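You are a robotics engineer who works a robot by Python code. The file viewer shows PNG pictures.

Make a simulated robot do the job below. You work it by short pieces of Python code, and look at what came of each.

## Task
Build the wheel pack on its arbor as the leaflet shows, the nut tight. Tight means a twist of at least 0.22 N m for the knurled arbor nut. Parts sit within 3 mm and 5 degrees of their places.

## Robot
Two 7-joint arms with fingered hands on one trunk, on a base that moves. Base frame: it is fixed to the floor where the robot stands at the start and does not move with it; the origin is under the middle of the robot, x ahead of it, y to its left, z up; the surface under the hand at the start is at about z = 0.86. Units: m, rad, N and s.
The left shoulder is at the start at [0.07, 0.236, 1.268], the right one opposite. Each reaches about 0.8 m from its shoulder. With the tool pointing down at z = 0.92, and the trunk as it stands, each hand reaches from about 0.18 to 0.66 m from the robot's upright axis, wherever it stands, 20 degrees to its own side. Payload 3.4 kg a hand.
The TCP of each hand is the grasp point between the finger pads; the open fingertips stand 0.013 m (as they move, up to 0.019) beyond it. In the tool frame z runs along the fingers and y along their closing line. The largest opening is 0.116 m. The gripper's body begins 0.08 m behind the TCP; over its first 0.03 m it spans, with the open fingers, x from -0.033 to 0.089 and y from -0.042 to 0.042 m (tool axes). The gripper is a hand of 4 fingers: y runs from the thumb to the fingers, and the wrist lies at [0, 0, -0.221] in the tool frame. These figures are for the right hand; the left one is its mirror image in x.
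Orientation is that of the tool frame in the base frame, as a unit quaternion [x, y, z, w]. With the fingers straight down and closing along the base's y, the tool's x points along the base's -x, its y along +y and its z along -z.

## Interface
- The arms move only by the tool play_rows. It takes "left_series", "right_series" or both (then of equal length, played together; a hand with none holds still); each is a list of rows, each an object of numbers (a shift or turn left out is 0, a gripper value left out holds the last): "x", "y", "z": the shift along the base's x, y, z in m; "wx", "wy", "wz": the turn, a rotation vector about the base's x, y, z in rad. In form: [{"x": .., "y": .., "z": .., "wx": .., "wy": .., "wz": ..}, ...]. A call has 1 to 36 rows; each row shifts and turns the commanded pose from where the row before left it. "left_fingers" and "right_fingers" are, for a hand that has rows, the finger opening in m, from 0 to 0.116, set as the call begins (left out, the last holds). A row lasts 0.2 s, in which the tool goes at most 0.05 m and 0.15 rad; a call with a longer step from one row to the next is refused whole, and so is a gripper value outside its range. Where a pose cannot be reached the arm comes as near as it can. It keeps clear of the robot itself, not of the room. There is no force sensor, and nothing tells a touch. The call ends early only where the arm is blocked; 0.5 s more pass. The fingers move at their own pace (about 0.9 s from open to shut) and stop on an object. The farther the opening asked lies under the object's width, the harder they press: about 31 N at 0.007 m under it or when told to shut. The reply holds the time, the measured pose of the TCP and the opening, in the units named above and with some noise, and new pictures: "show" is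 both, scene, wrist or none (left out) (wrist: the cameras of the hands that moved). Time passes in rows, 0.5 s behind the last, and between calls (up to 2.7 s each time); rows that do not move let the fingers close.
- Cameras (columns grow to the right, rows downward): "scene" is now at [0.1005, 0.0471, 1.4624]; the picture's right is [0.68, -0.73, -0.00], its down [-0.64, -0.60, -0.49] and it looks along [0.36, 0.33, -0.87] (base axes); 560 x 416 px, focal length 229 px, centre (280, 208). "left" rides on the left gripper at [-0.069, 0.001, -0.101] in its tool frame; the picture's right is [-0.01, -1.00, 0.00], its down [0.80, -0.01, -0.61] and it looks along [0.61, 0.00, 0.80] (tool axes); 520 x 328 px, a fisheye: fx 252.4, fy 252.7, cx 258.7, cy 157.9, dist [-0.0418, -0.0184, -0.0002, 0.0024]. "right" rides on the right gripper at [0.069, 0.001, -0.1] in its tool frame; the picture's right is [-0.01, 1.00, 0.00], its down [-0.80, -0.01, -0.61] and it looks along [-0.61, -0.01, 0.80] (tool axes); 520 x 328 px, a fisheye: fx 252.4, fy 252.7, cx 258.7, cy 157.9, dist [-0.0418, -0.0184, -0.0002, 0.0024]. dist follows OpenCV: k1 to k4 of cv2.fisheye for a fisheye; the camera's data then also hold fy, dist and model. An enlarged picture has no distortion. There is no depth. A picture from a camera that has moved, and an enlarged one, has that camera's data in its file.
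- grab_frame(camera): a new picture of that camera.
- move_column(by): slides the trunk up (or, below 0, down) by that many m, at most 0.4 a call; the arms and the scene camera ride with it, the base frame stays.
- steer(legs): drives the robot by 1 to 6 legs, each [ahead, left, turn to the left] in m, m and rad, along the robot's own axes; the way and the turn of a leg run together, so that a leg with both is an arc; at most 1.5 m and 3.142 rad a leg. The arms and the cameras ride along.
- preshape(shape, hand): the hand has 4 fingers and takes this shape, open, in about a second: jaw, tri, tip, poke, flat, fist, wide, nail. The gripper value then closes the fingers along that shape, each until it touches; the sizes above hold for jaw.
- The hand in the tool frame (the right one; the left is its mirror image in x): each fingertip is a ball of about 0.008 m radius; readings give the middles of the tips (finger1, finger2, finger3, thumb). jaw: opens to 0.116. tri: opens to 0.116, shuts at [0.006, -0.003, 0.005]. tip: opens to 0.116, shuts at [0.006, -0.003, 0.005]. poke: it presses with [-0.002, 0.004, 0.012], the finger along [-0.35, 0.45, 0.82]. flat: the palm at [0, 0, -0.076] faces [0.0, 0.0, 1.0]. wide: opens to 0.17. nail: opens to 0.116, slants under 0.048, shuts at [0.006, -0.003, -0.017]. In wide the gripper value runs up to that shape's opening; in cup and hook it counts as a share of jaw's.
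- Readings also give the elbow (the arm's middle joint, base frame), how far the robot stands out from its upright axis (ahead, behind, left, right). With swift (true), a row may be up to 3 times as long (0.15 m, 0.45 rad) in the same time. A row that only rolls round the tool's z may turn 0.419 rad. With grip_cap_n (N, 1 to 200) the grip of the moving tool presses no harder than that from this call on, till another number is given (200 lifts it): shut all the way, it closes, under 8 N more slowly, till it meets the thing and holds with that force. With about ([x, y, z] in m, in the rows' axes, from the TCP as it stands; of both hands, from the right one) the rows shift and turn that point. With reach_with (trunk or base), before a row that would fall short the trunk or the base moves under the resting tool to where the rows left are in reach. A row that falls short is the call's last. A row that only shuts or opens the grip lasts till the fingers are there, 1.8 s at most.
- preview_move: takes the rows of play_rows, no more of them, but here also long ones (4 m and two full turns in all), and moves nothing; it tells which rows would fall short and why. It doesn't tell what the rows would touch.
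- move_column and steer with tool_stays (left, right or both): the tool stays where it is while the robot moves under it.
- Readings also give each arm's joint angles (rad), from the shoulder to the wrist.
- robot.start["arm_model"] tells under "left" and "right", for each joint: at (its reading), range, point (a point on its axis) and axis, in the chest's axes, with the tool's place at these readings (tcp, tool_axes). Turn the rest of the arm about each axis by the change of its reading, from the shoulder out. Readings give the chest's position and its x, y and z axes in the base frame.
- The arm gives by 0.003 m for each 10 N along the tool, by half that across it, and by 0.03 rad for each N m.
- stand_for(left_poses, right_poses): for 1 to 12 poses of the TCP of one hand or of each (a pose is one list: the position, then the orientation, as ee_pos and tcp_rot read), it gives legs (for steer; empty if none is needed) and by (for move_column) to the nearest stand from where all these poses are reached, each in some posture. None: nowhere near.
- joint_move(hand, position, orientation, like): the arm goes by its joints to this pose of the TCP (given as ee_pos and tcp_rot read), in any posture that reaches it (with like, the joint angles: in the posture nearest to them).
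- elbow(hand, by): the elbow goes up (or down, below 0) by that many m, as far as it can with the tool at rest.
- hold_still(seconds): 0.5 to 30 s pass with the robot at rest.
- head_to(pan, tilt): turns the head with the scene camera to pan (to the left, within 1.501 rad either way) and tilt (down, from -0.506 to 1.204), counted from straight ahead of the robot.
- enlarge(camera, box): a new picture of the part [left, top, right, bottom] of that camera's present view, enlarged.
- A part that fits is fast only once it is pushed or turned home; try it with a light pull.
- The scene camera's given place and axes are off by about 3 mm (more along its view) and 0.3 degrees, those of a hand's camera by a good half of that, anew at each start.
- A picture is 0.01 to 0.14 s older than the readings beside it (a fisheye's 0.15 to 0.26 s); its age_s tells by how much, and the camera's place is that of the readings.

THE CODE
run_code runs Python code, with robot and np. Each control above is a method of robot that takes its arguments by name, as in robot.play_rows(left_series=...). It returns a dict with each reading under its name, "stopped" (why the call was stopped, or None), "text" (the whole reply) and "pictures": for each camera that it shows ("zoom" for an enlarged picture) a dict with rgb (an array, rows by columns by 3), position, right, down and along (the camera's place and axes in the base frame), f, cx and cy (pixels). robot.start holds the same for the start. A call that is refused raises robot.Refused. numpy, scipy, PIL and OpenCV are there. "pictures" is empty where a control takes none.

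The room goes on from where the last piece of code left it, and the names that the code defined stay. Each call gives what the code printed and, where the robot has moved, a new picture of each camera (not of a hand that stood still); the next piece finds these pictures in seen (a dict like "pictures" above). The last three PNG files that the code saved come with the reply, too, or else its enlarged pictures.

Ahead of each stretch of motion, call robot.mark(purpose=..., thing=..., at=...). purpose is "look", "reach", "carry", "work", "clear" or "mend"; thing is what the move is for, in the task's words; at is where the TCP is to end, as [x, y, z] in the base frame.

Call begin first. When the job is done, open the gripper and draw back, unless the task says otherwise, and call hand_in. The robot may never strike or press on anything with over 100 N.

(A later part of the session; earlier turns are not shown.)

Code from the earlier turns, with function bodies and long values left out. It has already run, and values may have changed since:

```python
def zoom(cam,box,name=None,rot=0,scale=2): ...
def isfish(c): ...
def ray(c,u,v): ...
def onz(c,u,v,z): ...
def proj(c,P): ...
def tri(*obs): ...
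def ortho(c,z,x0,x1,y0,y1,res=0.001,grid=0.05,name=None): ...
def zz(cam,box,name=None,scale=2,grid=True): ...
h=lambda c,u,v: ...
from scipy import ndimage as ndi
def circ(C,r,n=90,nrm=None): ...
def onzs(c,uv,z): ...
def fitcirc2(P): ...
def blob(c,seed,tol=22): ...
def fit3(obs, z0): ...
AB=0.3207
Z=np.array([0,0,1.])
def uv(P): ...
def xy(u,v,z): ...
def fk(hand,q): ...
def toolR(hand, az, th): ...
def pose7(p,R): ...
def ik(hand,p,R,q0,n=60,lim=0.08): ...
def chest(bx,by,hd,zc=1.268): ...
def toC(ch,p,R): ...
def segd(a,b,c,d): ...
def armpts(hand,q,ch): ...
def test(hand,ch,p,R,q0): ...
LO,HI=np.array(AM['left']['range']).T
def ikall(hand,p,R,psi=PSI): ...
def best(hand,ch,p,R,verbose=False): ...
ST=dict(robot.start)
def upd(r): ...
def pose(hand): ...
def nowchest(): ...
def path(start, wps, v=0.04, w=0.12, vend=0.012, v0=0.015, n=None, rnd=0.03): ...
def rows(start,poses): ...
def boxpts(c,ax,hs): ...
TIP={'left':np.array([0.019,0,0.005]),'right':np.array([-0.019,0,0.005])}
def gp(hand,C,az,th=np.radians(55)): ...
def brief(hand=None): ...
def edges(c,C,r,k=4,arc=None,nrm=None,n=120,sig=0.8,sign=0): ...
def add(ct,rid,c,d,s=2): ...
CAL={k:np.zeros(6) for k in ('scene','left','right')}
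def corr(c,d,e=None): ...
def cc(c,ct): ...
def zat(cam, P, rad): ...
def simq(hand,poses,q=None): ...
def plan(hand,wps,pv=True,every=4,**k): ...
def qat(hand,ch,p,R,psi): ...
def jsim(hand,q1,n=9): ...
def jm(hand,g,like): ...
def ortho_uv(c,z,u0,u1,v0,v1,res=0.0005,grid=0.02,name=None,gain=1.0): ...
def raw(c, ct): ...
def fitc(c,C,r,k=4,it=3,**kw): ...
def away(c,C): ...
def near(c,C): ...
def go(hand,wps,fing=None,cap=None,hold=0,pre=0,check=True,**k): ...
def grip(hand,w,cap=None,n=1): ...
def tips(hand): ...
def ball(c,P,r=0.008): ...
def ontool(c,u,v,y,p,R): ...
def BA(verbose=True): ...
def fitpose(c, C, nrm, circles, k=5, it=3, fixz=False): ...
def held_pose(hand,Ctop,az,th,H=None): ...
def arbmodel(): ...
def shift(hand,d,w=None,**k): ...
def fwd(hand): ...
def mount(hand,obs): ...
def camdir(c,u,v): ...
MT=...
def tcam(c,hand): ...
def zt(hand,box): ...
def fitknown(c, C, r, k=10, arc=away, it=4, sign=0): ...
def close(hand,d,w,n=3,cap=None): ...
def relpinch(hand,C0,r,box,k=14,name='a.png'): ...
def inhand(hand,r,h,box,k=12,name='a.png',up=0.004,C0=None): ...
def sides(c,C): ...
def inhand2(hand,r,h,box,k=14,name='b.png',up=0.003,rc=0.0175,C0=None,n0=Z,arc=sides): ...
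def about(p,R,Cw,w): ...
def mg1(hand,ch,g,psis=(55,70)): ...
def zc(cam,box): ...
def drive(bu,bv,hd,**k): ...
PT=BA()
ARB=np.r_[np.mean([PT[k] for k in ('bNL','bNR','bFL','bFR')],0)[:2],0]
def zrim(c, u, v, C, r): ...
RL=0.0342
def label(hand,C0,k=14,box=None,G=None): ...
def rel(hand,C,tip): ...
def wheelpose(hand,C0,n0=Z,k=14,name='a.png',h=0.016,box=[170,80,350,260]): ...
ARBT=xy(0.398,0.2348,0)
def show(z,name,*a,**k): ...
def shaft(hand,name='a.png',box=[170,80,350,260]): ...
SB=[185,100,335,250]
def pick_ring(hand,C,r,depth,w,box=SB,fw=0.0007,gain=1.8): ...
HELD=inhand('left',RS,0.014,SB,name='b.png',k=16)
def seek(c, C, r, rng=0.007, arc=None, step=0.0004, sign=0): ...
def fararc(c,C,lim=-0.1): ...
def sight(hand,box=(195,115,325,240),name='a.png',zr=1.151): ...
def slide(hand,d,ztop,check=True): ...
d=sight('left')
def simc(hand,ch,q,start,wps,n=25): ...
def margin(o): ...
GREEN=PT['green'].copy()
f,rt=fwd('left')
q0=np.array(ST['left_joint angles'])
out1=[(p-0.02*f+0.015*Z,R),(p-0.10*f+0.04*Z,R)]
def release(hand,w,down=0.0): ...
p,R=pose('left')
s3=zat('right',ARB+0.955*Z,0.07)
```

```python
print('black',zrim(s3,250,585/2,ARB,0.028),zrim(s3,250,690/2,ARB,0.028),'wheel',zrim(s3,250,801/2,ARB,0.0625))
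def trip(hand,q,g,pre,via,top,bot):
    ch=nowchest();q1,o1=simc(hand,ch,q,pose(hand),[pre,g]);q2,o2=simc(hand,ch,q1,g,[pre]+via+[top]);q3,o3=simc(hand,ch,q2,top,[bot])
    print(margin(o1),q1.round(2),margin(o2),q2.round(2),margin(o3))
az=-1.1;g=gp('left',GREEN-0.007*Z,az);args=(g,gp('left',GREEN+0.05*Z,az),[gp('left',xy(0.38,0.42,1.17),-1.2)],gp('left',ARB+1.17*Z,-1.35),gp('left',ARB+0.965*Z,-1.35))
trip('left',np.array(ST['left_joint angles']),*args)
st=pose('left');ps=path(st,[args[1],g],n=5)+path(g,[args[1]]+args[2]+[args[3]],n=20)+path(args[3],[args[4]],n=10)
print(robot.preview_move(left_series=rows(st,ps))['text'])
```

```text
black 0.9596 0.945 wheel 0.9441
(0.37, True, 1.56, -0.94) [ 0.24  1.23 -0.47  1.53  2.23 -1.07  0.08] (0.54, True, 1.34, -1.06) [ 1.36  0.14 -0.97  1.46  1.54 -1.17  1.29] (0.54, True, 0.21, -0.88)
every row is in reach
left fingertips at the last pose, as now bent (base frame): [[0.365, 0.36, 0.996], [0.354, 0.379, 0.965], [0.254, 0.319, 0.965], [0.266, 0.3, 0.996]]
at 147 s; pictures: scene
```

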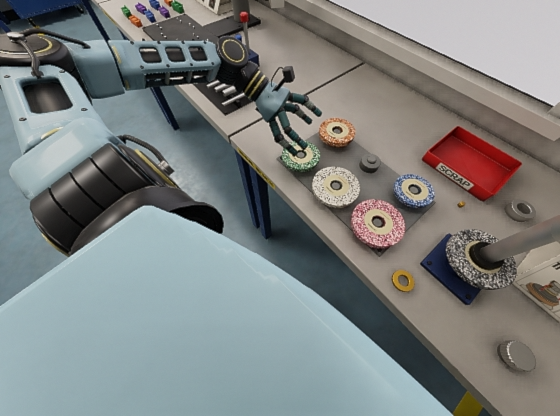

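```python
TH=np.radians(56)
def over_wheel(hand,W,az,w,shape=True,via=[]):
    if shape: upd(robot.preshape(shape='wide',hand=hand))
    R=toolR(hand,AB+az,TH);go(hand,via+[(W+0.03*Z-R@TIP[hand],R)],v=0.035,fing=w,rnd=0.04);brief(hand)
    C,G=label(hand,W,k=18);show(G,'b.png',curves=[circ(C,RL)]);print('wheel',uv(C),'known',uv(W));return C
def pick_wheel(hand,C,tz,depth,w):
    p,R=pose(hand);T=np.array([TIP[hand][0],0,tz])
    go(hand,[(C-depth*Z-R@T,R)],v=0.018,vend=0.004,check=False)
    C,G=label(hand,C,box=[170,80,350,260],k=16);d=rel(hand,C,T);e=d-depth*Z
    if np.linalg.norm(e)>0.004: show(G,'a.png',curves=[circ(C,RL)]);print('check first');return None
    close(hand,e if np.linalg.norm(e)>0.0007 else 0*e,w,n=3);print('closed',ST[hand+'_grip_width'],ST[hand+'_fingertips']);return C
C=over_wheel('left',GREEN,-1.1,0.128)
C=pick_wheel('left',C,0.0042,0.0075,0.062)
HELD=wheelpose('left',C,h=0.013)
```

```text
left tcp [0.0903 0.7682 0.9512] pinch uv [0.3249 0.7063 0.9327] tilt 56.0 w 0.1261 q [0.227, 1.311, -0.428, 1.609, 2.295, -1.072, 0.129] elb [-0.06  0.84  1.14]
t 149.2 base [-0.1993, 0.2835, 0.451] chest [-0.1999, 0.284, 1.2098] stopped None
wheel [0.3236 0.7064 0.903 ] known [0.3244 0.7069 0.9024]
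part rel pinch: fwd 0.3 right -0.3 up 7.7 mm [0.3237 0.7041 0.9033]
closed 0.0696 [[-0.0187, 0.0384, 0.0043], [0.0196, 0.0586, 0.0019], [0.019, -0.0589, 0.002], [-0.0196, -0.0391, 0.0052]]
wheel rel tips: fwd -1.6 right 0.6 up 8.6 mm; normal fwd 0.3 right -0.1 deg; rin 17.4 res 0.05 [0.3209 0.707  0.9047]
at 154 s; pictures: scene, left, b.png, a.png
```

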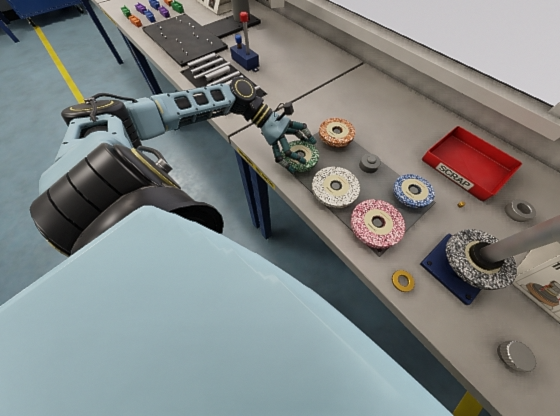

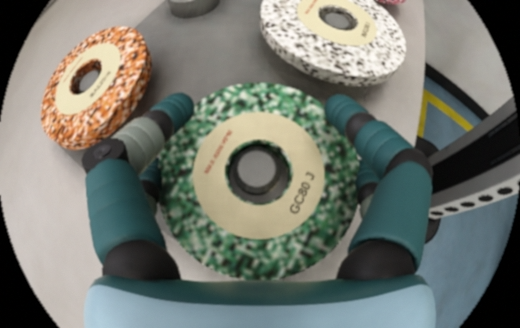

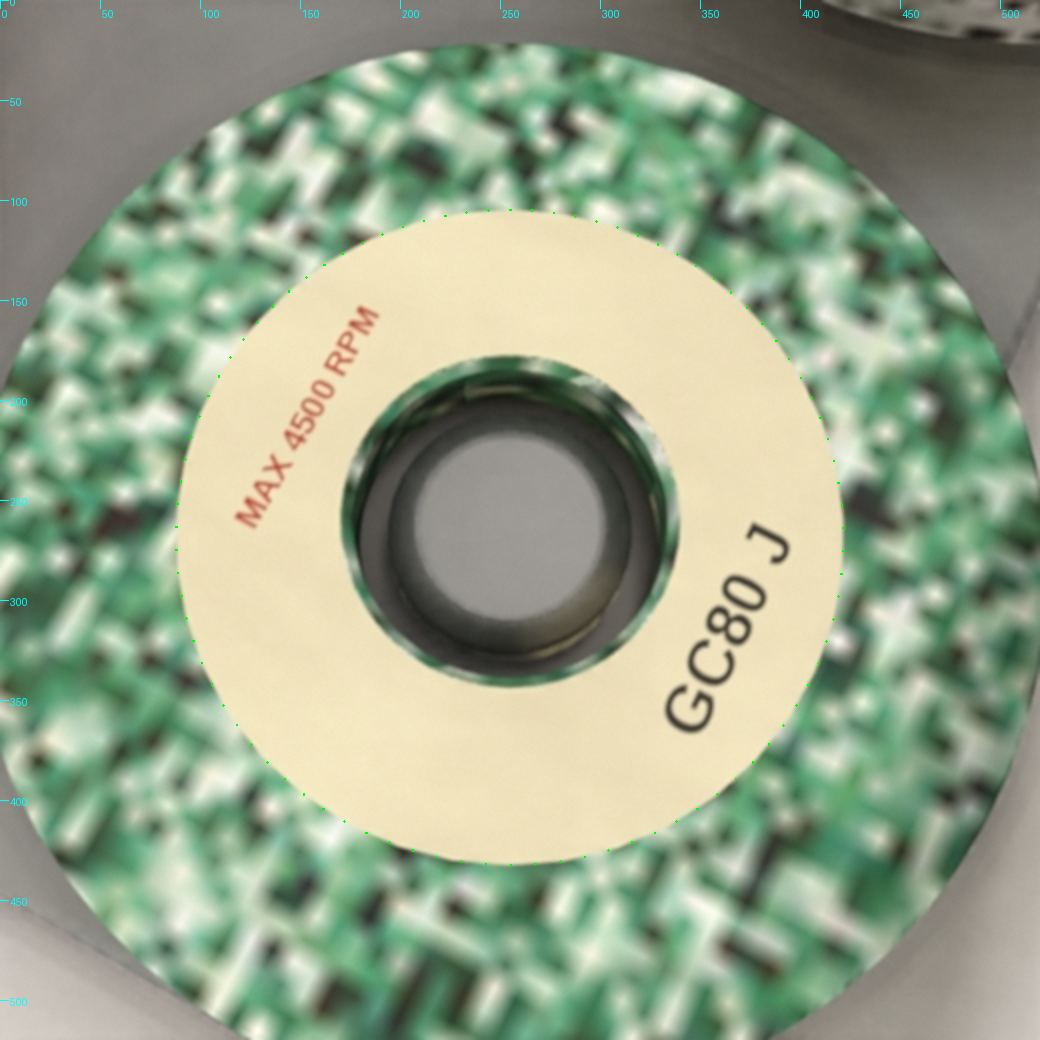

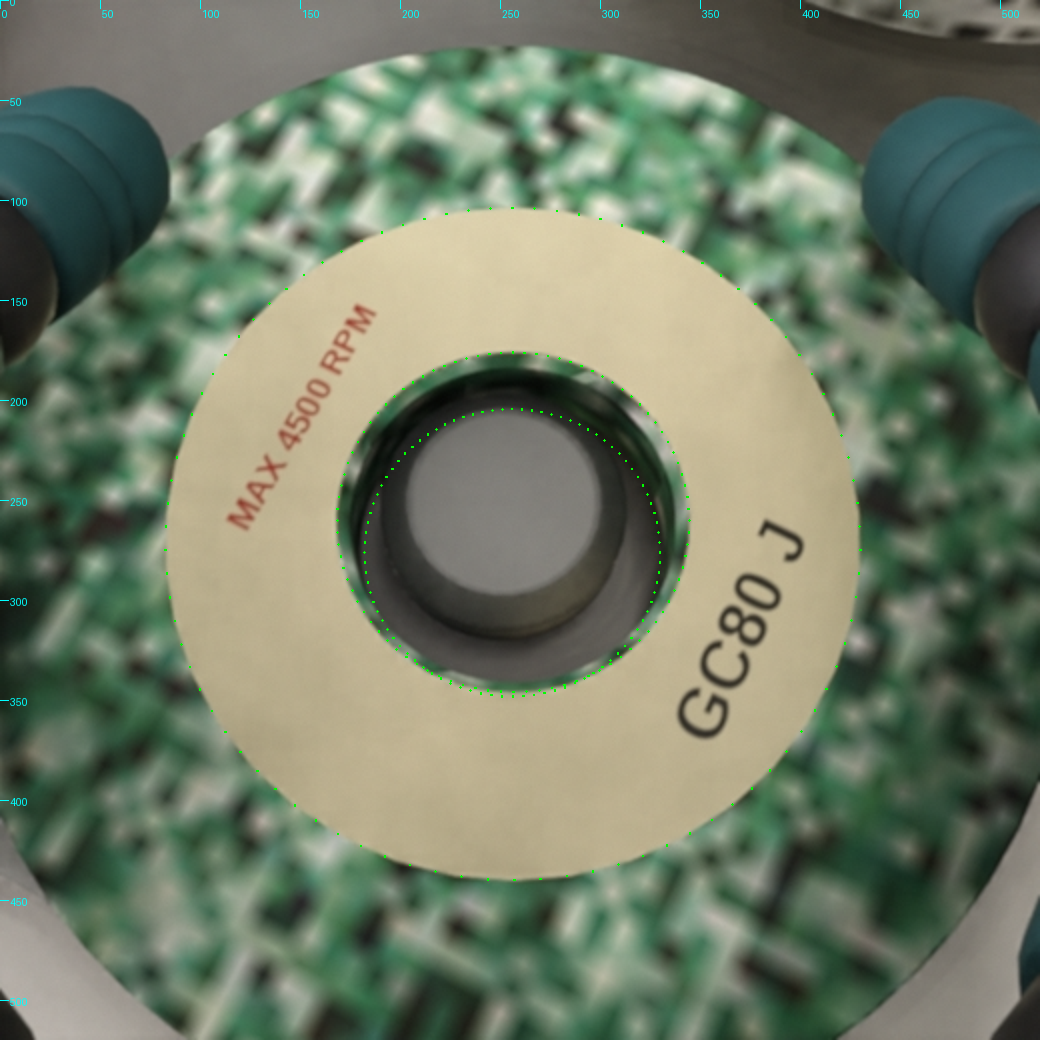

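```python
def lift_check(hand,h):
    global HELD
    shift(hand,0.02*Z,v=0.011,v0=0.004,vend=0.012)
    p,R=pose(hand);c0=HELD['c'];HELD=wheelpose(hand,p+R@HELD['c'],h=h,name=None);n=R@HELD['n']
    return np.linalg.norm(HELD['c']-c0)<0.002 and np.degrees(np.arccos(n[2]))<3
def carry(hand,via,az,th,ztop):
    wps=[held_pose(hand,P,a,th) for P,a in via]+[held_pose(hand,ARBT+ztop*Z,az,th)]
    r=go(hand,wps,v=0.04,w=0.10,rnd=0.06,vend=0.006,v0=0.008);brief(hand);return r
robot.mark(purpose='carry',thing='green wheel',at=gp('left',ARB+0.966*Z,-1.35)[0].tolist())
if lift_check('left',0.013):
    r=carry('left',[(xy(0.33,0.67,1.02),-1.1),(xy(0.38,0.42,1.175),-1.2)],-1.35,TH,1.176)
    p,R=pose('left');HELD=wheelpose('left',p+R@HELD['c'],R@HELD['n'],k=20,name='b.png',h=0.013)
    d=sight('left')
    s3=zat('right',ARB+1.16*Z,0.08);show(s3,'c.png',gain=1.3)
```

```text
wheel rel tips: fwd -0.7 right 0.2 up 8.0 mm; normal fwd 0.5 right -0.4 deg; rin 17.4 res 0.05 [0.3205 0.7097 0.9201]
left tcp [0.3127 0.338  1.1901] pinch uv [0.4019 0.2285 1.1716] tilt 55.9 w 0.0707 q [1.367, 0.12, -0.969, 1.452, 1.531, -1.157, 1.285] elb [0.21 0.62 1.17]
t 159.9 base [-0.1993, 0.2835, 0.451] chest [-0.1971, 0.2816, 1.2079] stopped None
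wheel rel tips: fwd -0.9 right -0.1 up 7.7 mm; normal fwd 0.5 right -0.2 deg; rin 17.4 res 0.05 [0.4011 0.2321 1.1808]
arbor rel bore: fwd -4.4 right 2.5 mm, part top above rim 29.8 mm; r 12.0 res 0.04 n 64 [0.3977 0.2359 1.151 ]
at 162 s; pictures: scene, left, b.png, a.png, c.png
```

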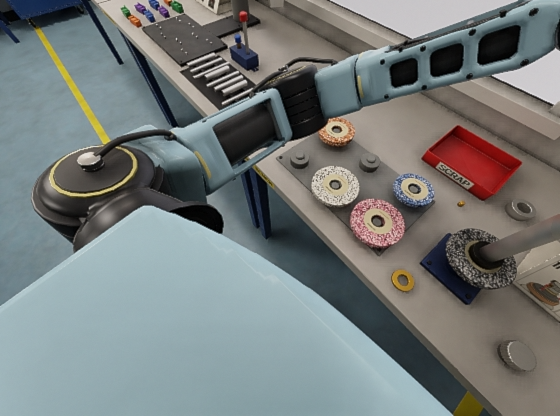

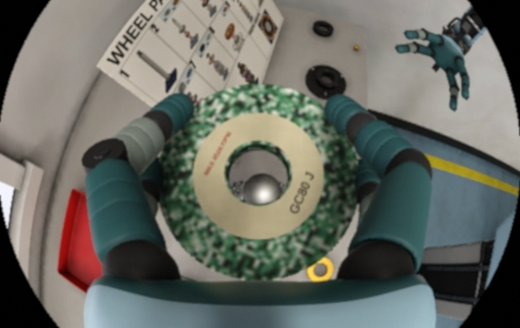

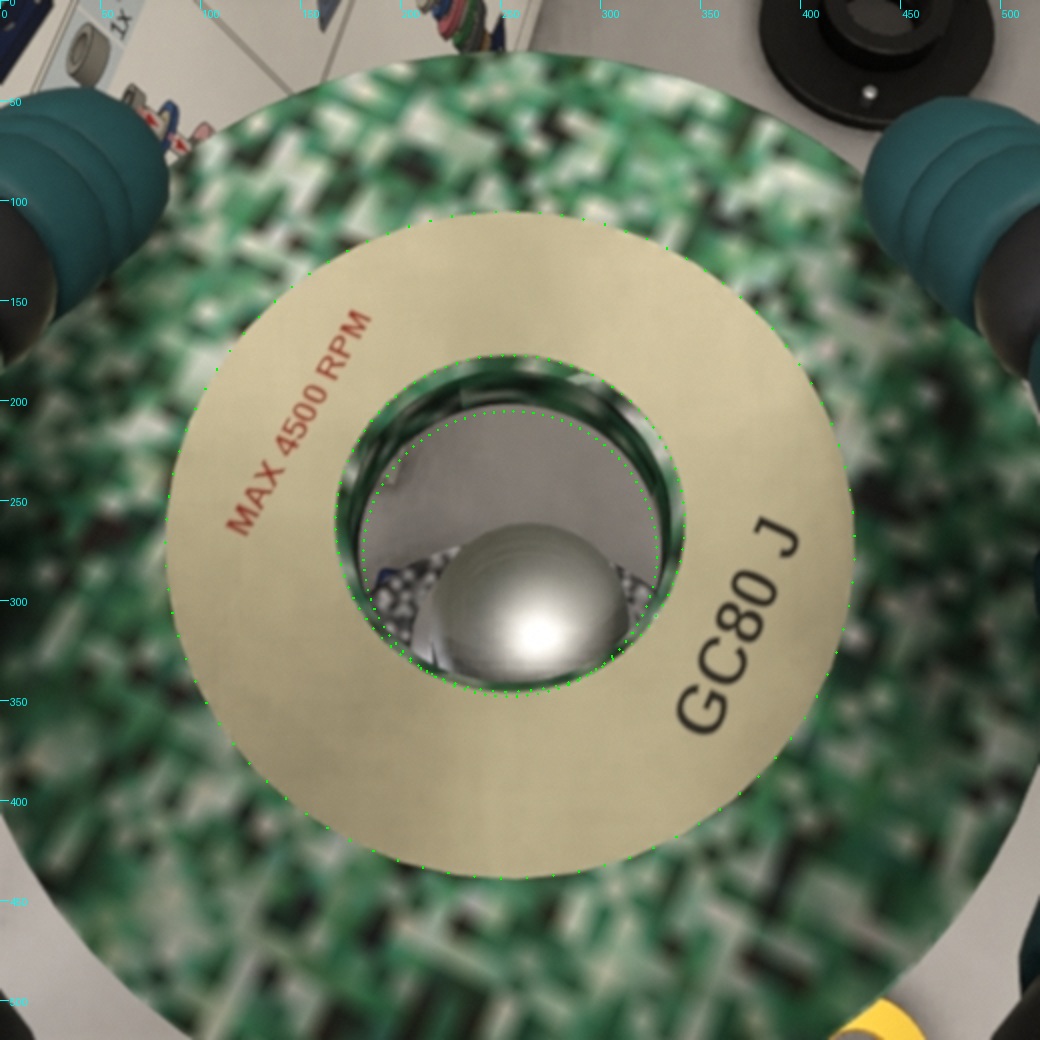

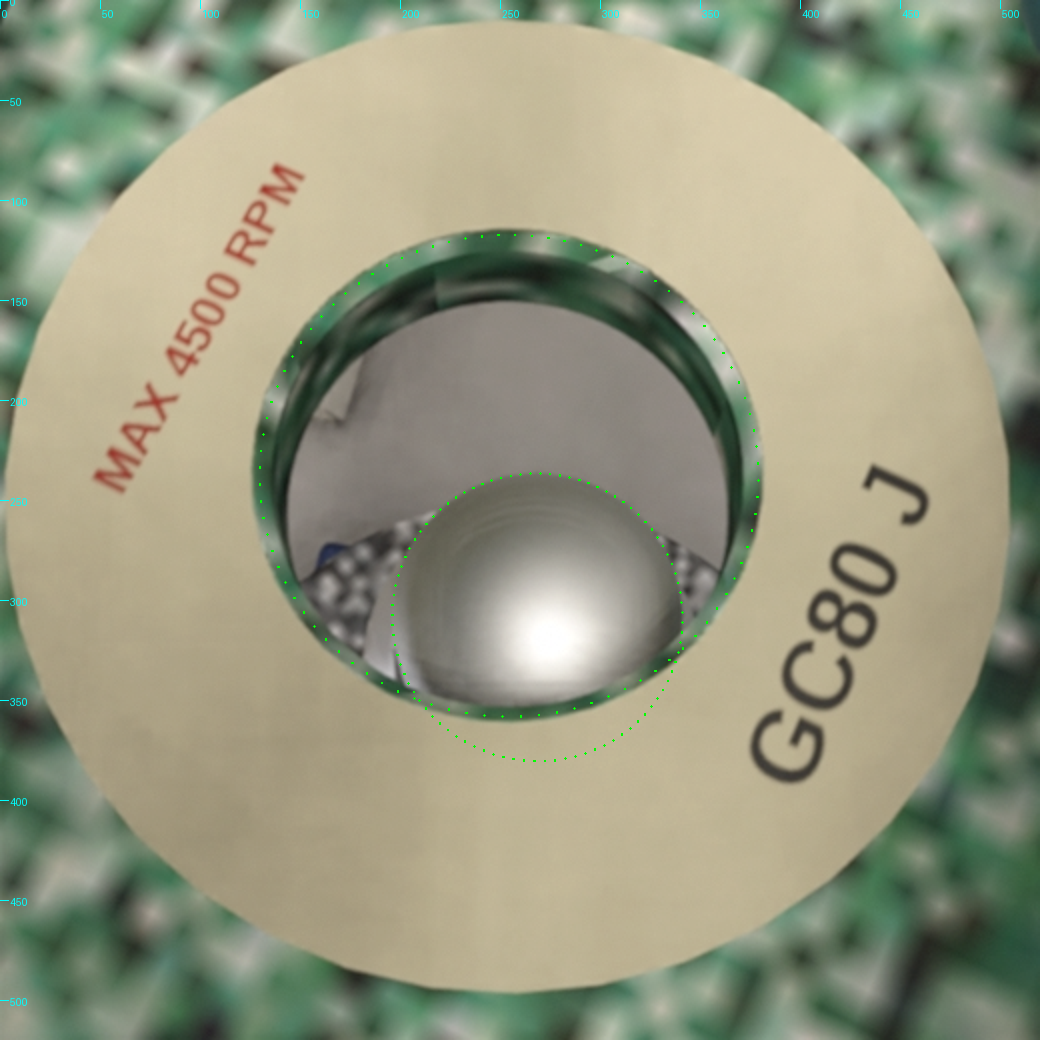

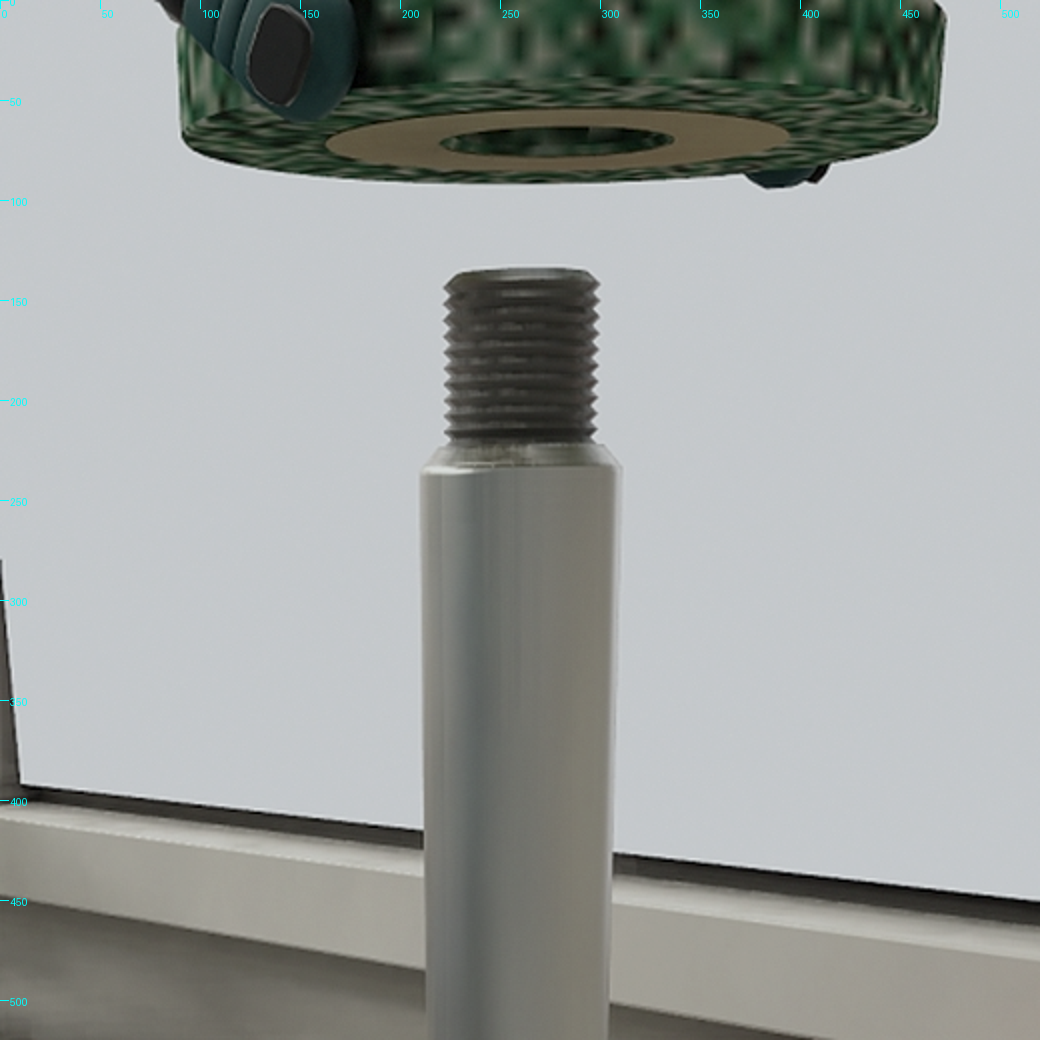

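```python
r=slide('left',d,0.9732+0.0005);brief('left');print(ST['left_fingertips'])
G=shaft('left',name='b.png')
s3=zat('right',ARB+0.965*Z,0.075);show(s3,'c.png',gain=1.5,curves=[circ(ARB+0.9452*Z,0.0625),circ(ARB+0.9732*Z,0.055)])
```

```text
part top at [0.3967 0.2386 0.9722] None
left tcp [0.3064 0.3428 0.9816] pinch uv [0.3975 0.235  0.963 ] tilt 56.2 w 0.0719 q [0.962, 0.22, -1.134, 1.496, 1.382, -0.873, 1.038] elb [0.16 0.64 1.07]
t 168.1 base [-0.1993, 0.2834, 0.451] chest [-0.1979, 0.2824, 1.2102] stopped None
[[-0.0187, 0.0384, 0.0043], [0.0195, 0.0591, 0.002], [0.0187, -0.0572, 0.0014], [-0.0196, -0.0391, 0.0052]]
at 169 s; pictures: scene, left, b.png, c.png
```

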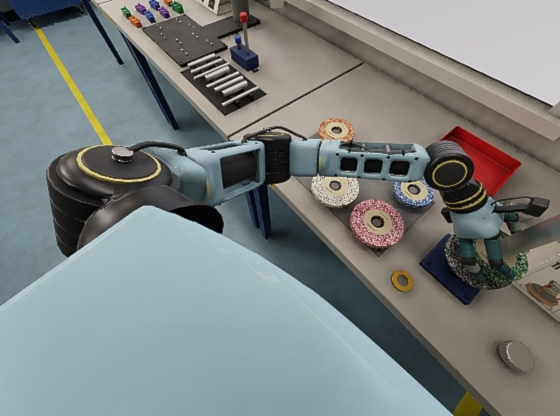

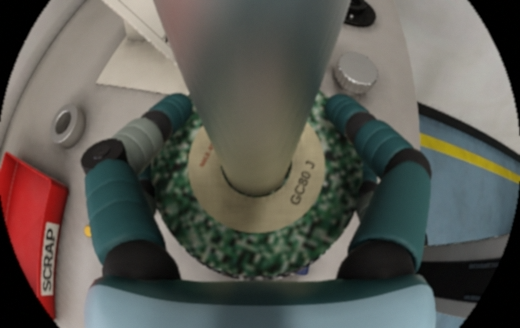

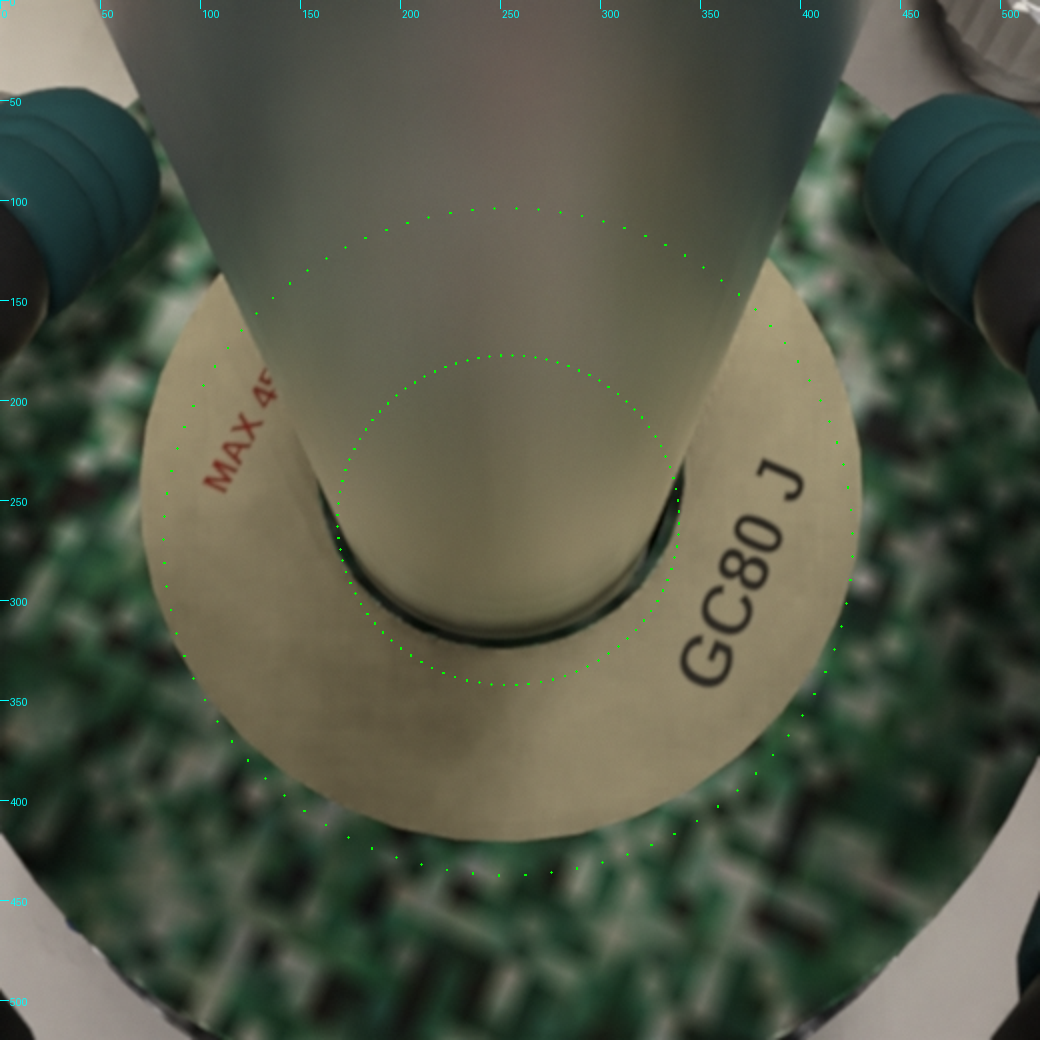

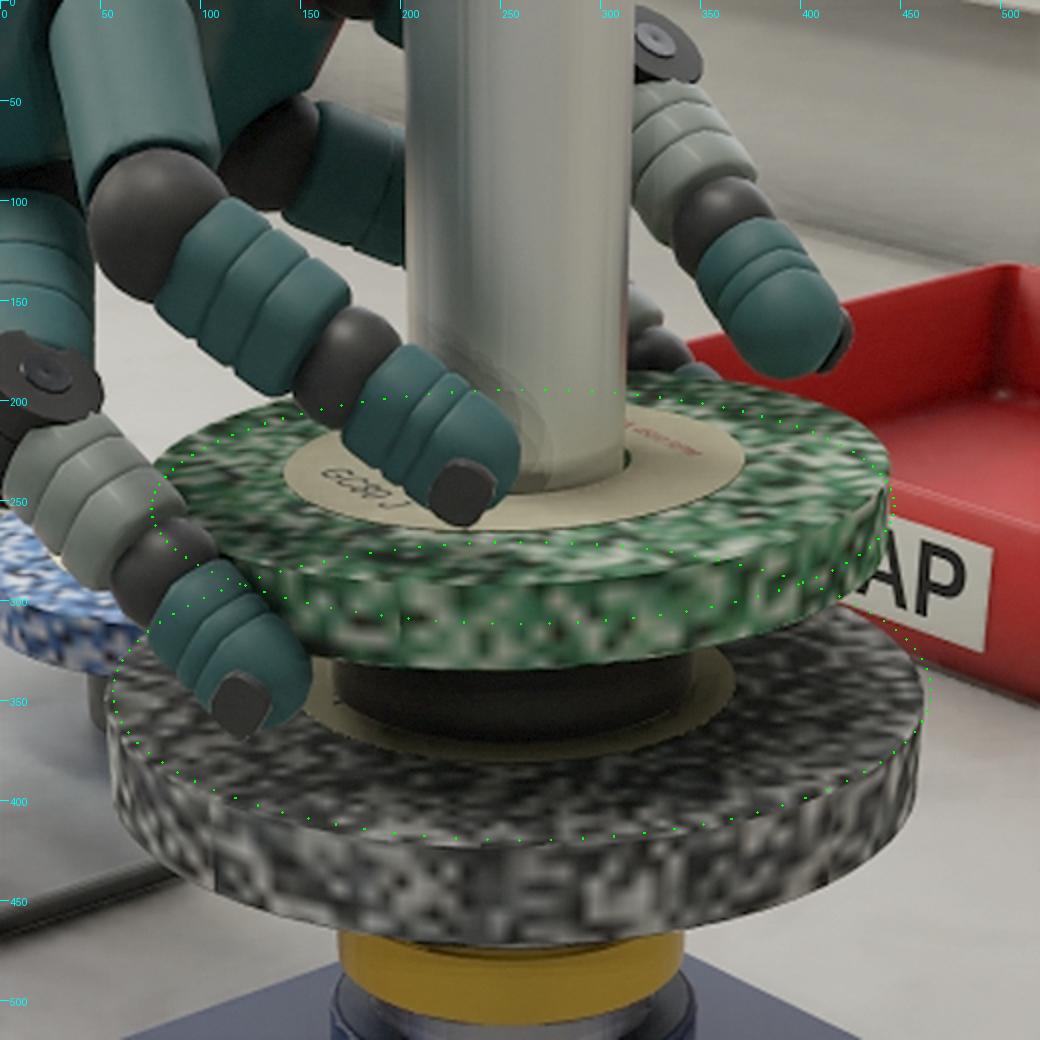

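```python
print(brief('left'))
print(HELD)
```

```text
left tcp [0.3064 0.3428 0.9816] pinch uv [0.3975 0.235  0.963 ] tilt 56.2 w 0.0719 q [0.962, 0.22, -1.134, 1.496, 1.382, -0.873, 1.038] elb [0.16 0.64 1.07]
t 168.1 base [-0.1993, 0.2834, 0.451] chest [-0.1979, 0.2824, 1.2102] stopped None
None
{'c': array([ 0.01341379, -0.0000073 , -0.00317126]), 'n': array([-0.8327112 ,  0.00462238, -0.55368826]), 'h': 0.013, 'r': 0.0342}
at 169 s; pictures: none, as the robot has not moved
```

```python
print(TIP,MT,CAL,SB,TH)
print({k:uv(v) for k,v in PT.items()})
```

```text
{'left': array([0.019, 0.   , 0.005]), 'right': array([-0.019,  0.   ,  0.005])} {'left': array([-0.07022795,  0.00022942, -0.10116907]), 'right': array([ 0.069,  0.001, -0.1  ])} {'scene': array([-0.00413871, -0.00046377,  0.00309608, -0.00176619,  0.00017125, -0.00050287]), 'left': array([ 0.00108344, -0.00190583, -0.00225907,  0.0009839 , -0.00042244, -0.00059636]), 'right': array([-0.0036633 , -0.00019465,  0.00311863, -0.0010851 ,  0.00087814, -0.00118376])} [185, 100, 335, 250] 0.9773843811168246
{'bFL': array([0.4469, 0.2841, 0.8765]), 'bFR': array([0.4466, 0.1877, 0.8771]), 'bNL': array([0.3509, 0.2841, 0.8767]), 'bNR': array([0.3506, 0.188 , 0.8769]), 'black1': array([0.5706, 0.2127, 0.8739]), 'blue': array([0.474 , 0.426 , 0.9024]), 'cap1': array([0.5633, 0.3193, 0.8722]), 'flange': array([0.7532, 0.062 , 0.8773]), 'foot': array([0.6544, 0.1381, 0.8615]), 'foot0': array([0.4626, 0.1448, 0.8669]), 'green': array([0.3244, 0.7069, 0.9024]), 'grey': array([0.4742, 0.5663, 0.9052]), 'nut': array([0.3194, 0.076 , 0.8916]), 'orange': array([0.4744, 0.706 , 0.9064]), 'pink': array([0.3237, 0.426 , 0.9049]), 'rb': array([0.5068, 0.3777, 0.869 ]), 'ring': array([0.8062, 0.2251, 0.872 ]), 'silver': array([0.6595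, 0.2123, 0.8831]), 'trayFR': array([0.7853, 0.2866, 0.9003]), 'trayNR': array([0.6233, 0.2861, 0.898 ]), 'washer': array([0.2758, 0.2967, 0.8675]), 'white': array([0.3238, 0.5666, 0.9024])}
at 169 s; pictures: none, as the robot has not moved
```

```python
G=zat('right',ARB+0.965*Z,0.085);show(G,'a.png',curves=[circ(ARB+0.9732*Z,0.0625),circ(ARB+0.9602*Z,0.0625)])
G2=zat('scene',ARB+0.965*Z,0.10);show(G2,'b.png')
```

```text
at 172 s; pictures: a.png, b.png
```

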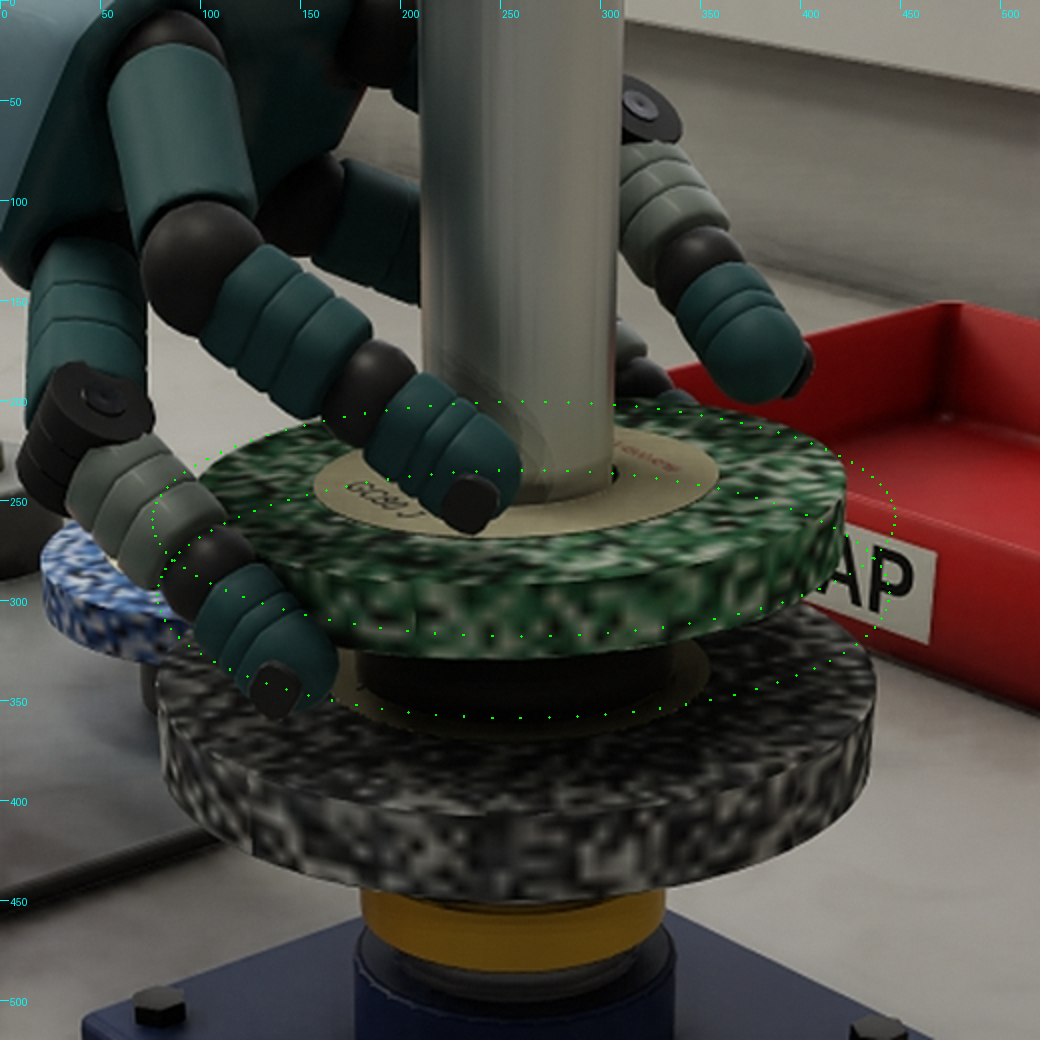

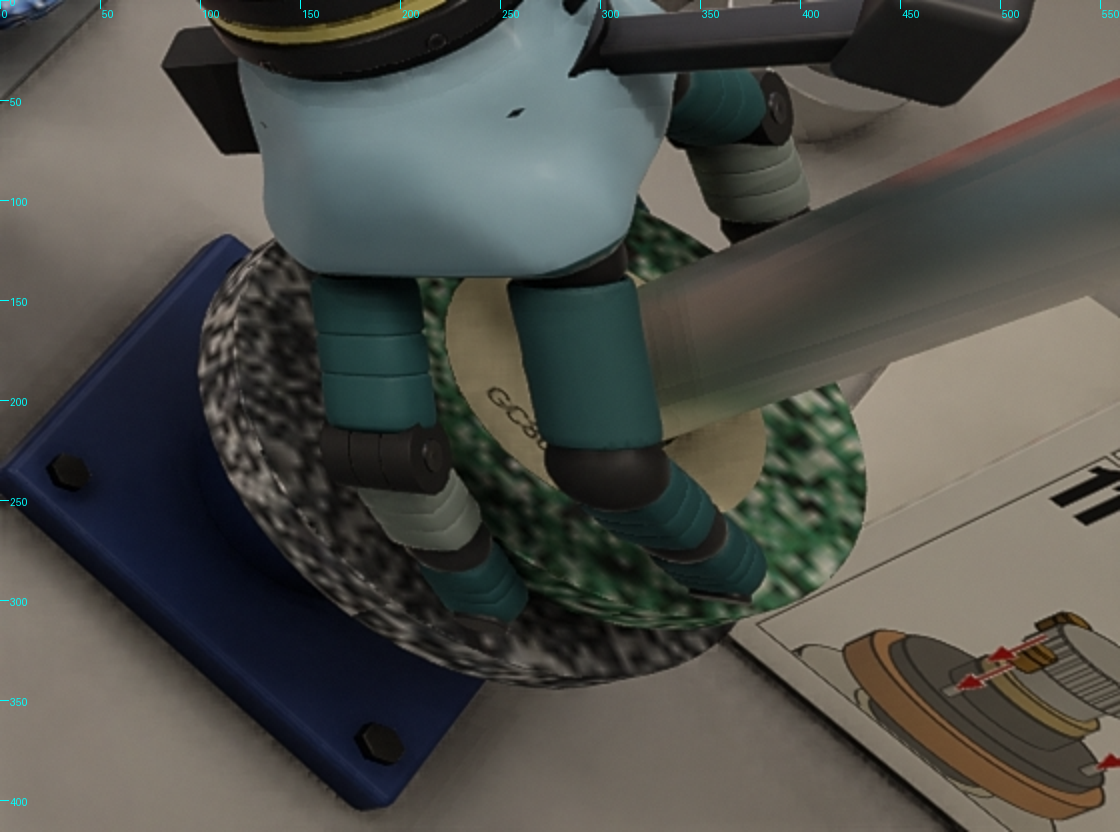

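```python
robot.mark(purpose='clear',thing='green wheel',at=pose('left')[0].tolist())
r=close('left',[0,0,0],0.128,n=2);brief('left');print(ST['left_fingertips'])
G=zat('right',ARB+0.965*Z,0.085);show(G,'a.png',curves=[circ(ARB+0.9732*Z,0.055),circ(ARB+0.9602*Z,0.055),circ(ARB+0.9452*Z,0.0625)])
```

```text
left tcp [0.3064 0.3429 0.9815] pinch uv [0.3975 0.2351 0.9629] tilt 56.2 w 0.1252 q [0.963, 0.22, -1.134, 1.496, 1.382, -0.873, 1.04] elb [0.16 0.64 1.07]
t 174.2 base [-0.1993, 0.2834, 0.451] chest [-0.198, 0.2826, 1.2102] stopped None
[[-0.0189, 0.0723, 0.0003], [0.0185, 0.063, 0.0055], [0.0188, -0.0628, 0.0045], [-0.0191, -0.0721, 0.0006]]
at 174 s; pictures: scene, left, a.png
```

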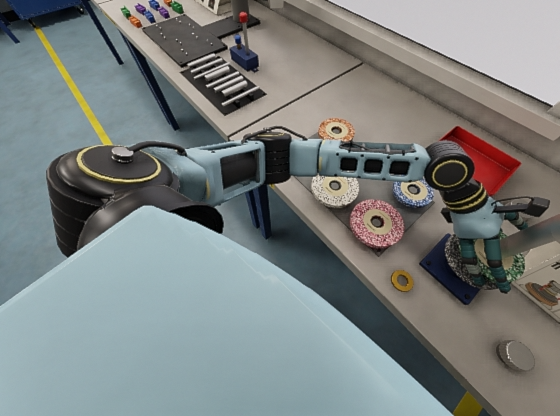

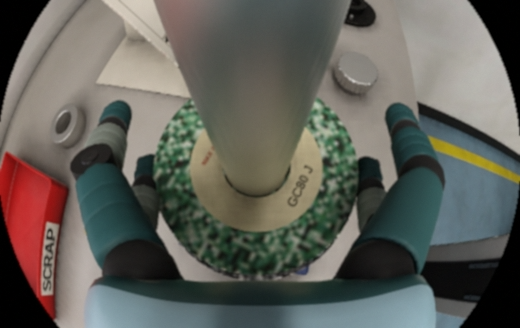

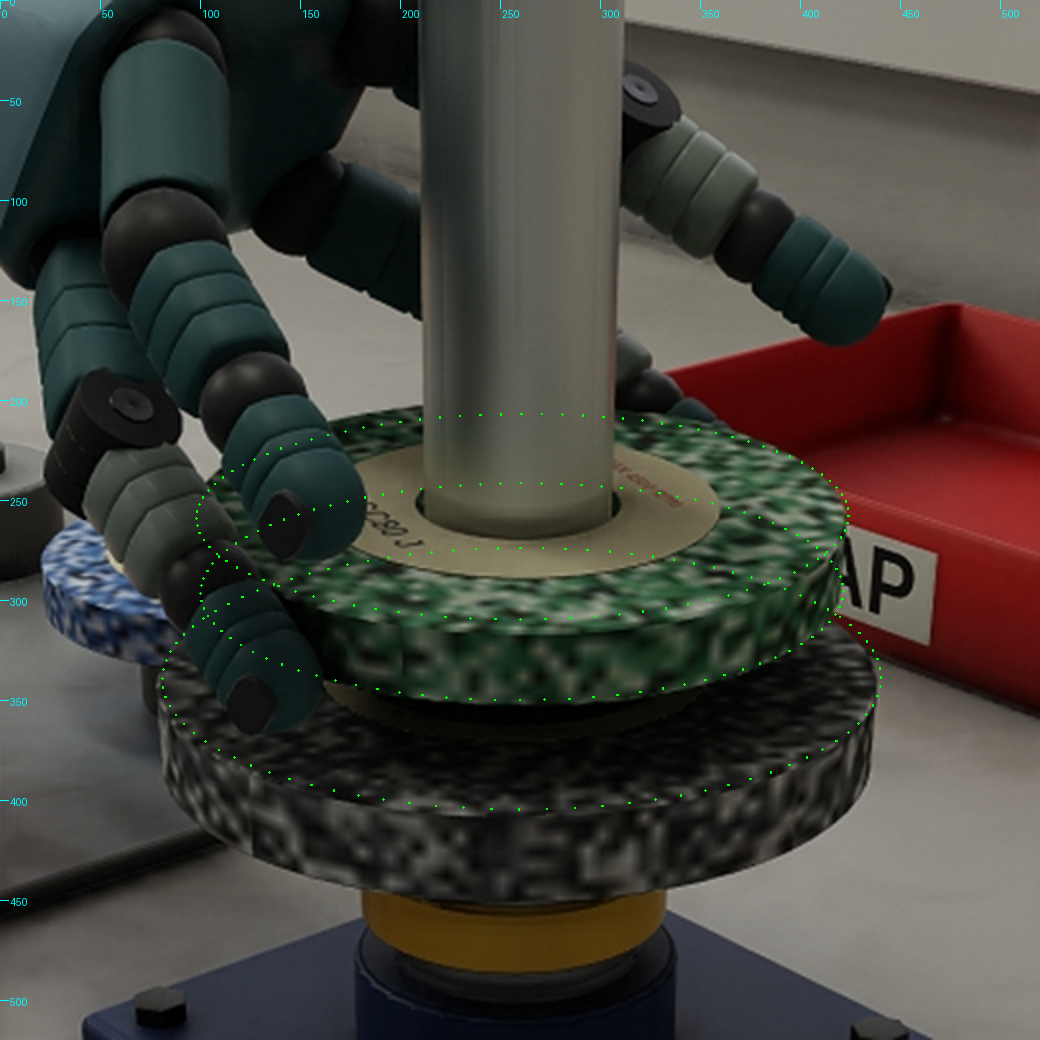

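```python
S1=PT['silver'].copy()
print(LO,HI)
def stand(bu,bv,hd,zc_=1.21):
    t=xy(bu,bv,0);return chest(t[0],t[1],hd,zc_)
res=[]
import itertools,time
t0=time.time()
for bu,bv,hd in itertools.product([0.06,0.10,0.14],[0.22,0.30,0.38],[0.0,0.22,0.45]):
    ch=stand(bu,bv,hd)
    a=[(round(mg1('left',ch,gp('left',S1-0.004*Z,az,TH)),2),az) for az in (-1.35,-1.6,-1.9)]
    b=[(round(min(mg1('left',ch,gp('left',ARB+z*Z,az,TH)) for z in (0.993,1.17)),2),az) for az in (-1.35,-1.6,-1.9,-2.2)]
    c=[(round(mg1('left',ch,gp('left',PT['pink']-0.009*Z,az,TH)),2),az) for az in (-1.1,-1.5,-1.9,-2.3)]
    print(bu,bv,hd,'silver',max(a),'place',[x[0] for x in b],'pink',max(c))
print(time.time()-t0)
```

```text
[-1.15192 -0.40143 -2.56563  0.03491 -2.86234 -2.00713 -3.00197] [2.96706 2.56563 2.56563 2.51327 2.86234 2.00713 3.00197]
0.06 0.22 0.0 silver (np.float64(0.69), -1.6) place [-1, np.float64(-0.06), np.float64(0.13), np.float64(0.32)] pink (np.float64(0.13), -1.9)
0.06 0.22 0.22 silver (np.float64(0.75), -1.6) place [np.float64(-0.04), np.float64(0.12), np.float64(0.32), np.float64(0.42)] pink (np.float64(0.27), -1.9)
0.06 0.22 0.45 silver (np.float64(0.46), -1.35) place [np.float64(0.17), np.float64(0.34), np.float64(0.56), np.float64(0.36)] pink (np.float64(0.34), -1.9)
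0.06 0.3 0.0 silver (np.float64(0.73), -1.6) place [-1, np.float64(0.0), np.float64(0.2), np.float64(0.41)] pink (np.float64(0.24), -2.3)
0.06 0.3 0.22 silver (np.float64(0.63), -1.35) place [np.float64(0.06), np.float64(0.2), np.float64(0.41), np.float64(0.51)] pink (np.float64(0.3), -2.3)
0.06 0.3 0.45 silver (np.float64(0.16), -1.35) place [np.float64(0.27), np.float64(0.43), np.float64(0.64), np.float64(0.45)] pink (np.float64(0.4), -1.9)
0.06 0.38 0.0 silver (np.float64(0.75), -1.6) place [np.float64(0.05), np.float64(0.16), np.float64(0.34), np.float64(0.57)] pink (np.float64(0.25), -2.3)
0.06 0.38 0.22 silver (np.float64(0.46), -1.35) place [np.float64(0.25), np.float64(0.37), np.float64(0.57), np.float64(0.58)] pink (np.float64(0.42), -2.3)
0.06 0.38 0.45 silver (-1, -1.35) place [np.float64(0.45), np.float64(0.49), np.float64(0.44), np.float64(0.32)] pink (np.float64(0.49), -2.3)
0.1 0.22 0.0 silver (np.float64(0.62), -1.9) place [-1, -1, np.float64(-0.02), np.float64(0.16)] pink (np.float64(0.05), -1.9)
0.1 0.22 0.22 silver (np.float64(0.72), -1.6) place [-1, np.float64(-0.03), np.float64(0.17), np.float64(0.37)] pink (np.float64(0.22), -1.9)
0.1 0.22 0.45 silver (np.float64(0.63), -1.35) place [np.float64(0.02), np.float64(0.18), np.float64(0.39), np.float64(0.42)] pink (np.float64(0.32), -1.9)
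0.1 0.3 0.0 silver (np.float64(0.74), -1.9) place [-1, -1, np.float64(0.06), np.float64(0.26)] pink (np.float64(0.14), -2.3)
0.1 0.3 0.22 silver (np.float64(0.7), -1.6) place [np.float64(-0.06), np.float64(0.07), np.float64(0.26), np.float64(0.48)] pink (np.float64(0.27), -2.3)
0.1 0.3 0.45 silver (np.float64(0.43), -1.35) place [np.float64(0.14), np.float64(0.28), np.float64(0.49), np.float64(0.51)] pink (np.float64(0.33), -2.3)
0.1 0.38 0.0 silver (np.float64(0.68), -1.6) place [np.float64(-0.04), np.float64(0.05), np.float64(0.22), np.float64(0.43)] pink (np.float64(0.12), -2.3)
0.1 0.38 0.22 silver (np.float64(0.51), -1.35) place [np.float64(0.14), np.float64(0.25), np.float64(0.43), np.float64(0.62)] pink (np.float64(0.28), -2.3)
0.1 0.38 0.45 silver (np.float64(0.12), -1.35) place [np.float64(0.33), np.float64(0.45), np.float64(0.46), np.float64(0.36)] pink (np.float64(0.49), -2.3)
0.14 0.22 0.0 silver (np.float64(0.61), -1.9) place [-1, -1, -1, np.float64(0.02)] pink (np.float64(-0.01), -1.5)
0.14 0.22 0.22 silver (np.float64(0.65), -1.9) place [-1, -1, np.float64(0.02), np.float64(0.21)] pink (np.float64(0.14), -1.9)
0.14 0.22 0.45 silver (np.float64(0.64), -1.35) place [-1, np.float64(0.03), np.float64(0.23), np.float64(0.44)] pink (np.float64(0.24), -1.9)
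0.14 0.3 0.0 silver (np.float64(0.65), -1.9) place [-1, -1, np.float64(-0.07), np.float64(0.12)] pink (np.float64(0.03), -2.3)
0.14 0.3 0.22 silver (np.float64(0.65), -1.6) place [-1, np.float64(-0.06), np.float64(0.12), np.float64(0.33)] pink (np.float64(0.15), -2.3)
0.14 0.3 0.45 silver (np.float64(0.56), -1.35) place [np.float64(0.01), np.float64(0.14), np.float64(0.34), np.float64(0.56)] pink (np.float64(0.32), -2.3)
0.14 0.38 0.0 silver (np.float64(0.74), -1.9) place [-1, np.float64(-0.04), np.float64(0.11), np.float64(0.3)] pink (np.float64(0.01), -2.3)
0.14 0.38 0.22 silver (np.float64(0.59), -1.6) place [np.float64(0.05), np.float64(0.14), np.float64(0.31), np.float64(0.52)] pink (np.float64(0.16), -2.3)
0.14 0.38 0.45 silver (np.float64(0.31), -1.35) place [np.float64(0.22), np.float64(0.33), np.float64(0.46), np.float64(0.38)] pink (np.float64(0.34), -2.3)
0.6228952407836914
at 174 s; pictures: none, as the robot has not moved
```

```python
am=robot.start['arm_model']
for hd in ('left','right'):
    print(hd)
    m=am[hd]
    print(m if not isinstance(m,dict) else {k:v for k,v in m.items()})
brief()
```

```text
left
{'at': [0.67527, 2.34049, -0.04433, 2.23437, -0.636, 1.70868, -1.13516], 'range': [[-1.15192, 2.96706], [-0.40143, 2.56563], [-2.56563, 2.56563], [0.03491, 2.51327], [-2.86234, 2.86234], [-2.00713, 2.00713], [-3.00197, 3.00197]], 'point': [[0.0678, 0.1674, 0.0004], [0.0678, 0.2343, 0.0005], [0.032, 0.2931, 0.0451], [-0.0285, 0.4313, 0.1664], [0.0629, 0.4074, 0.2028], [0.2482, 0.3211, 0.2314], [0.2483, 0.3212, 0.1764]], 'axis': [[0.0, -1.0, -0.0014], [0.7795, -0.0009, 0.6265], [0.4359, -0.7174, -0.5434], [0.4149, 0.696, -0.586], [-0.8977, 0.4182, -0.1388], [0.4219, 0.9066, 0.0027], [-0.0024, -0.0018, 1.0]], 'slides': [False, False, False, False, False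, False, False], 'tcp': [0.2487, 0.3215, 0.01], 'tool_axes': [[-1.0, 0.0, -0.0024], [0.0, 1.0, 0.0018], [0.0024, 0.0018, -1.0]]}
right
{'at': [1.8764, 0.00314, -1.32889, 1.33518, 1.8223, -1.86768, -0.16301], 'range': [[-1.15192, 2.96706], [-0.40143, 2.56563], [-2.56563, 2.56563], [0.03491, 2.51327], [-2.86234, 2.86234], [-2.00713, 2.00713], [-3.00197, 3.00197]], 'point': [[0.0678, -0.171, 0.0], [0.0678, -0.2379, -0.0001], [0.146, -0.2382, 0.0247], [0.3265, -0.2111, 0.0892], [0.3686, -0.1261, 0.1247], [0.4006, 0.0685, 0.1856], [0.4007, 0.0686, 0.1306]], 'axis': [[0.0, -1.0, -0.0014], [0.3024, 0.0014, -0.9532], [0.9532, -0.0035, 0.3024], [-0.2943, -0.2409, 0.9248], [0.1549, 0.9429, 0.2949], [0.9866, -0.1629, 0.0026], [0.0029, 0.002, -1.0]], 'slides': [False, False, False, False, False, False, False], 'tcp': [0.4012, 0.069, -0.0358], 'tool_axes': [[-1.0, 0.0006, -0.0029], [0.0006, 1.0, 0.002], [0.0029, 0.002, -1.0]]}
left tcp [0.3064 0.3429 0.9815] pinch uv [0.3975 0.2351 0.9629] tilt 56.2 w 0.1252 q [0.963, 0.22, -1.134, 1.496, 1.382, -0.873, 1.04] elb [0.16 0.64 1.07]
right tcp [0.1671 0.0258 1.0582] pinch uv [ 0.1707 -0.023   1.0397] tilt 94.8 w 0.1158 q [0.056, 2.161, -1.637, 2.033, 0.775, 1.745, 1.66] elb [ 0.02 -0.13  1.34]
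t 174.2 base [-0.1993, 0.2834, 0.451] chest [-0.198, 0.2826, 1.2102] stopped None
at 174 s; pictures: none, as the robot has not moved
```

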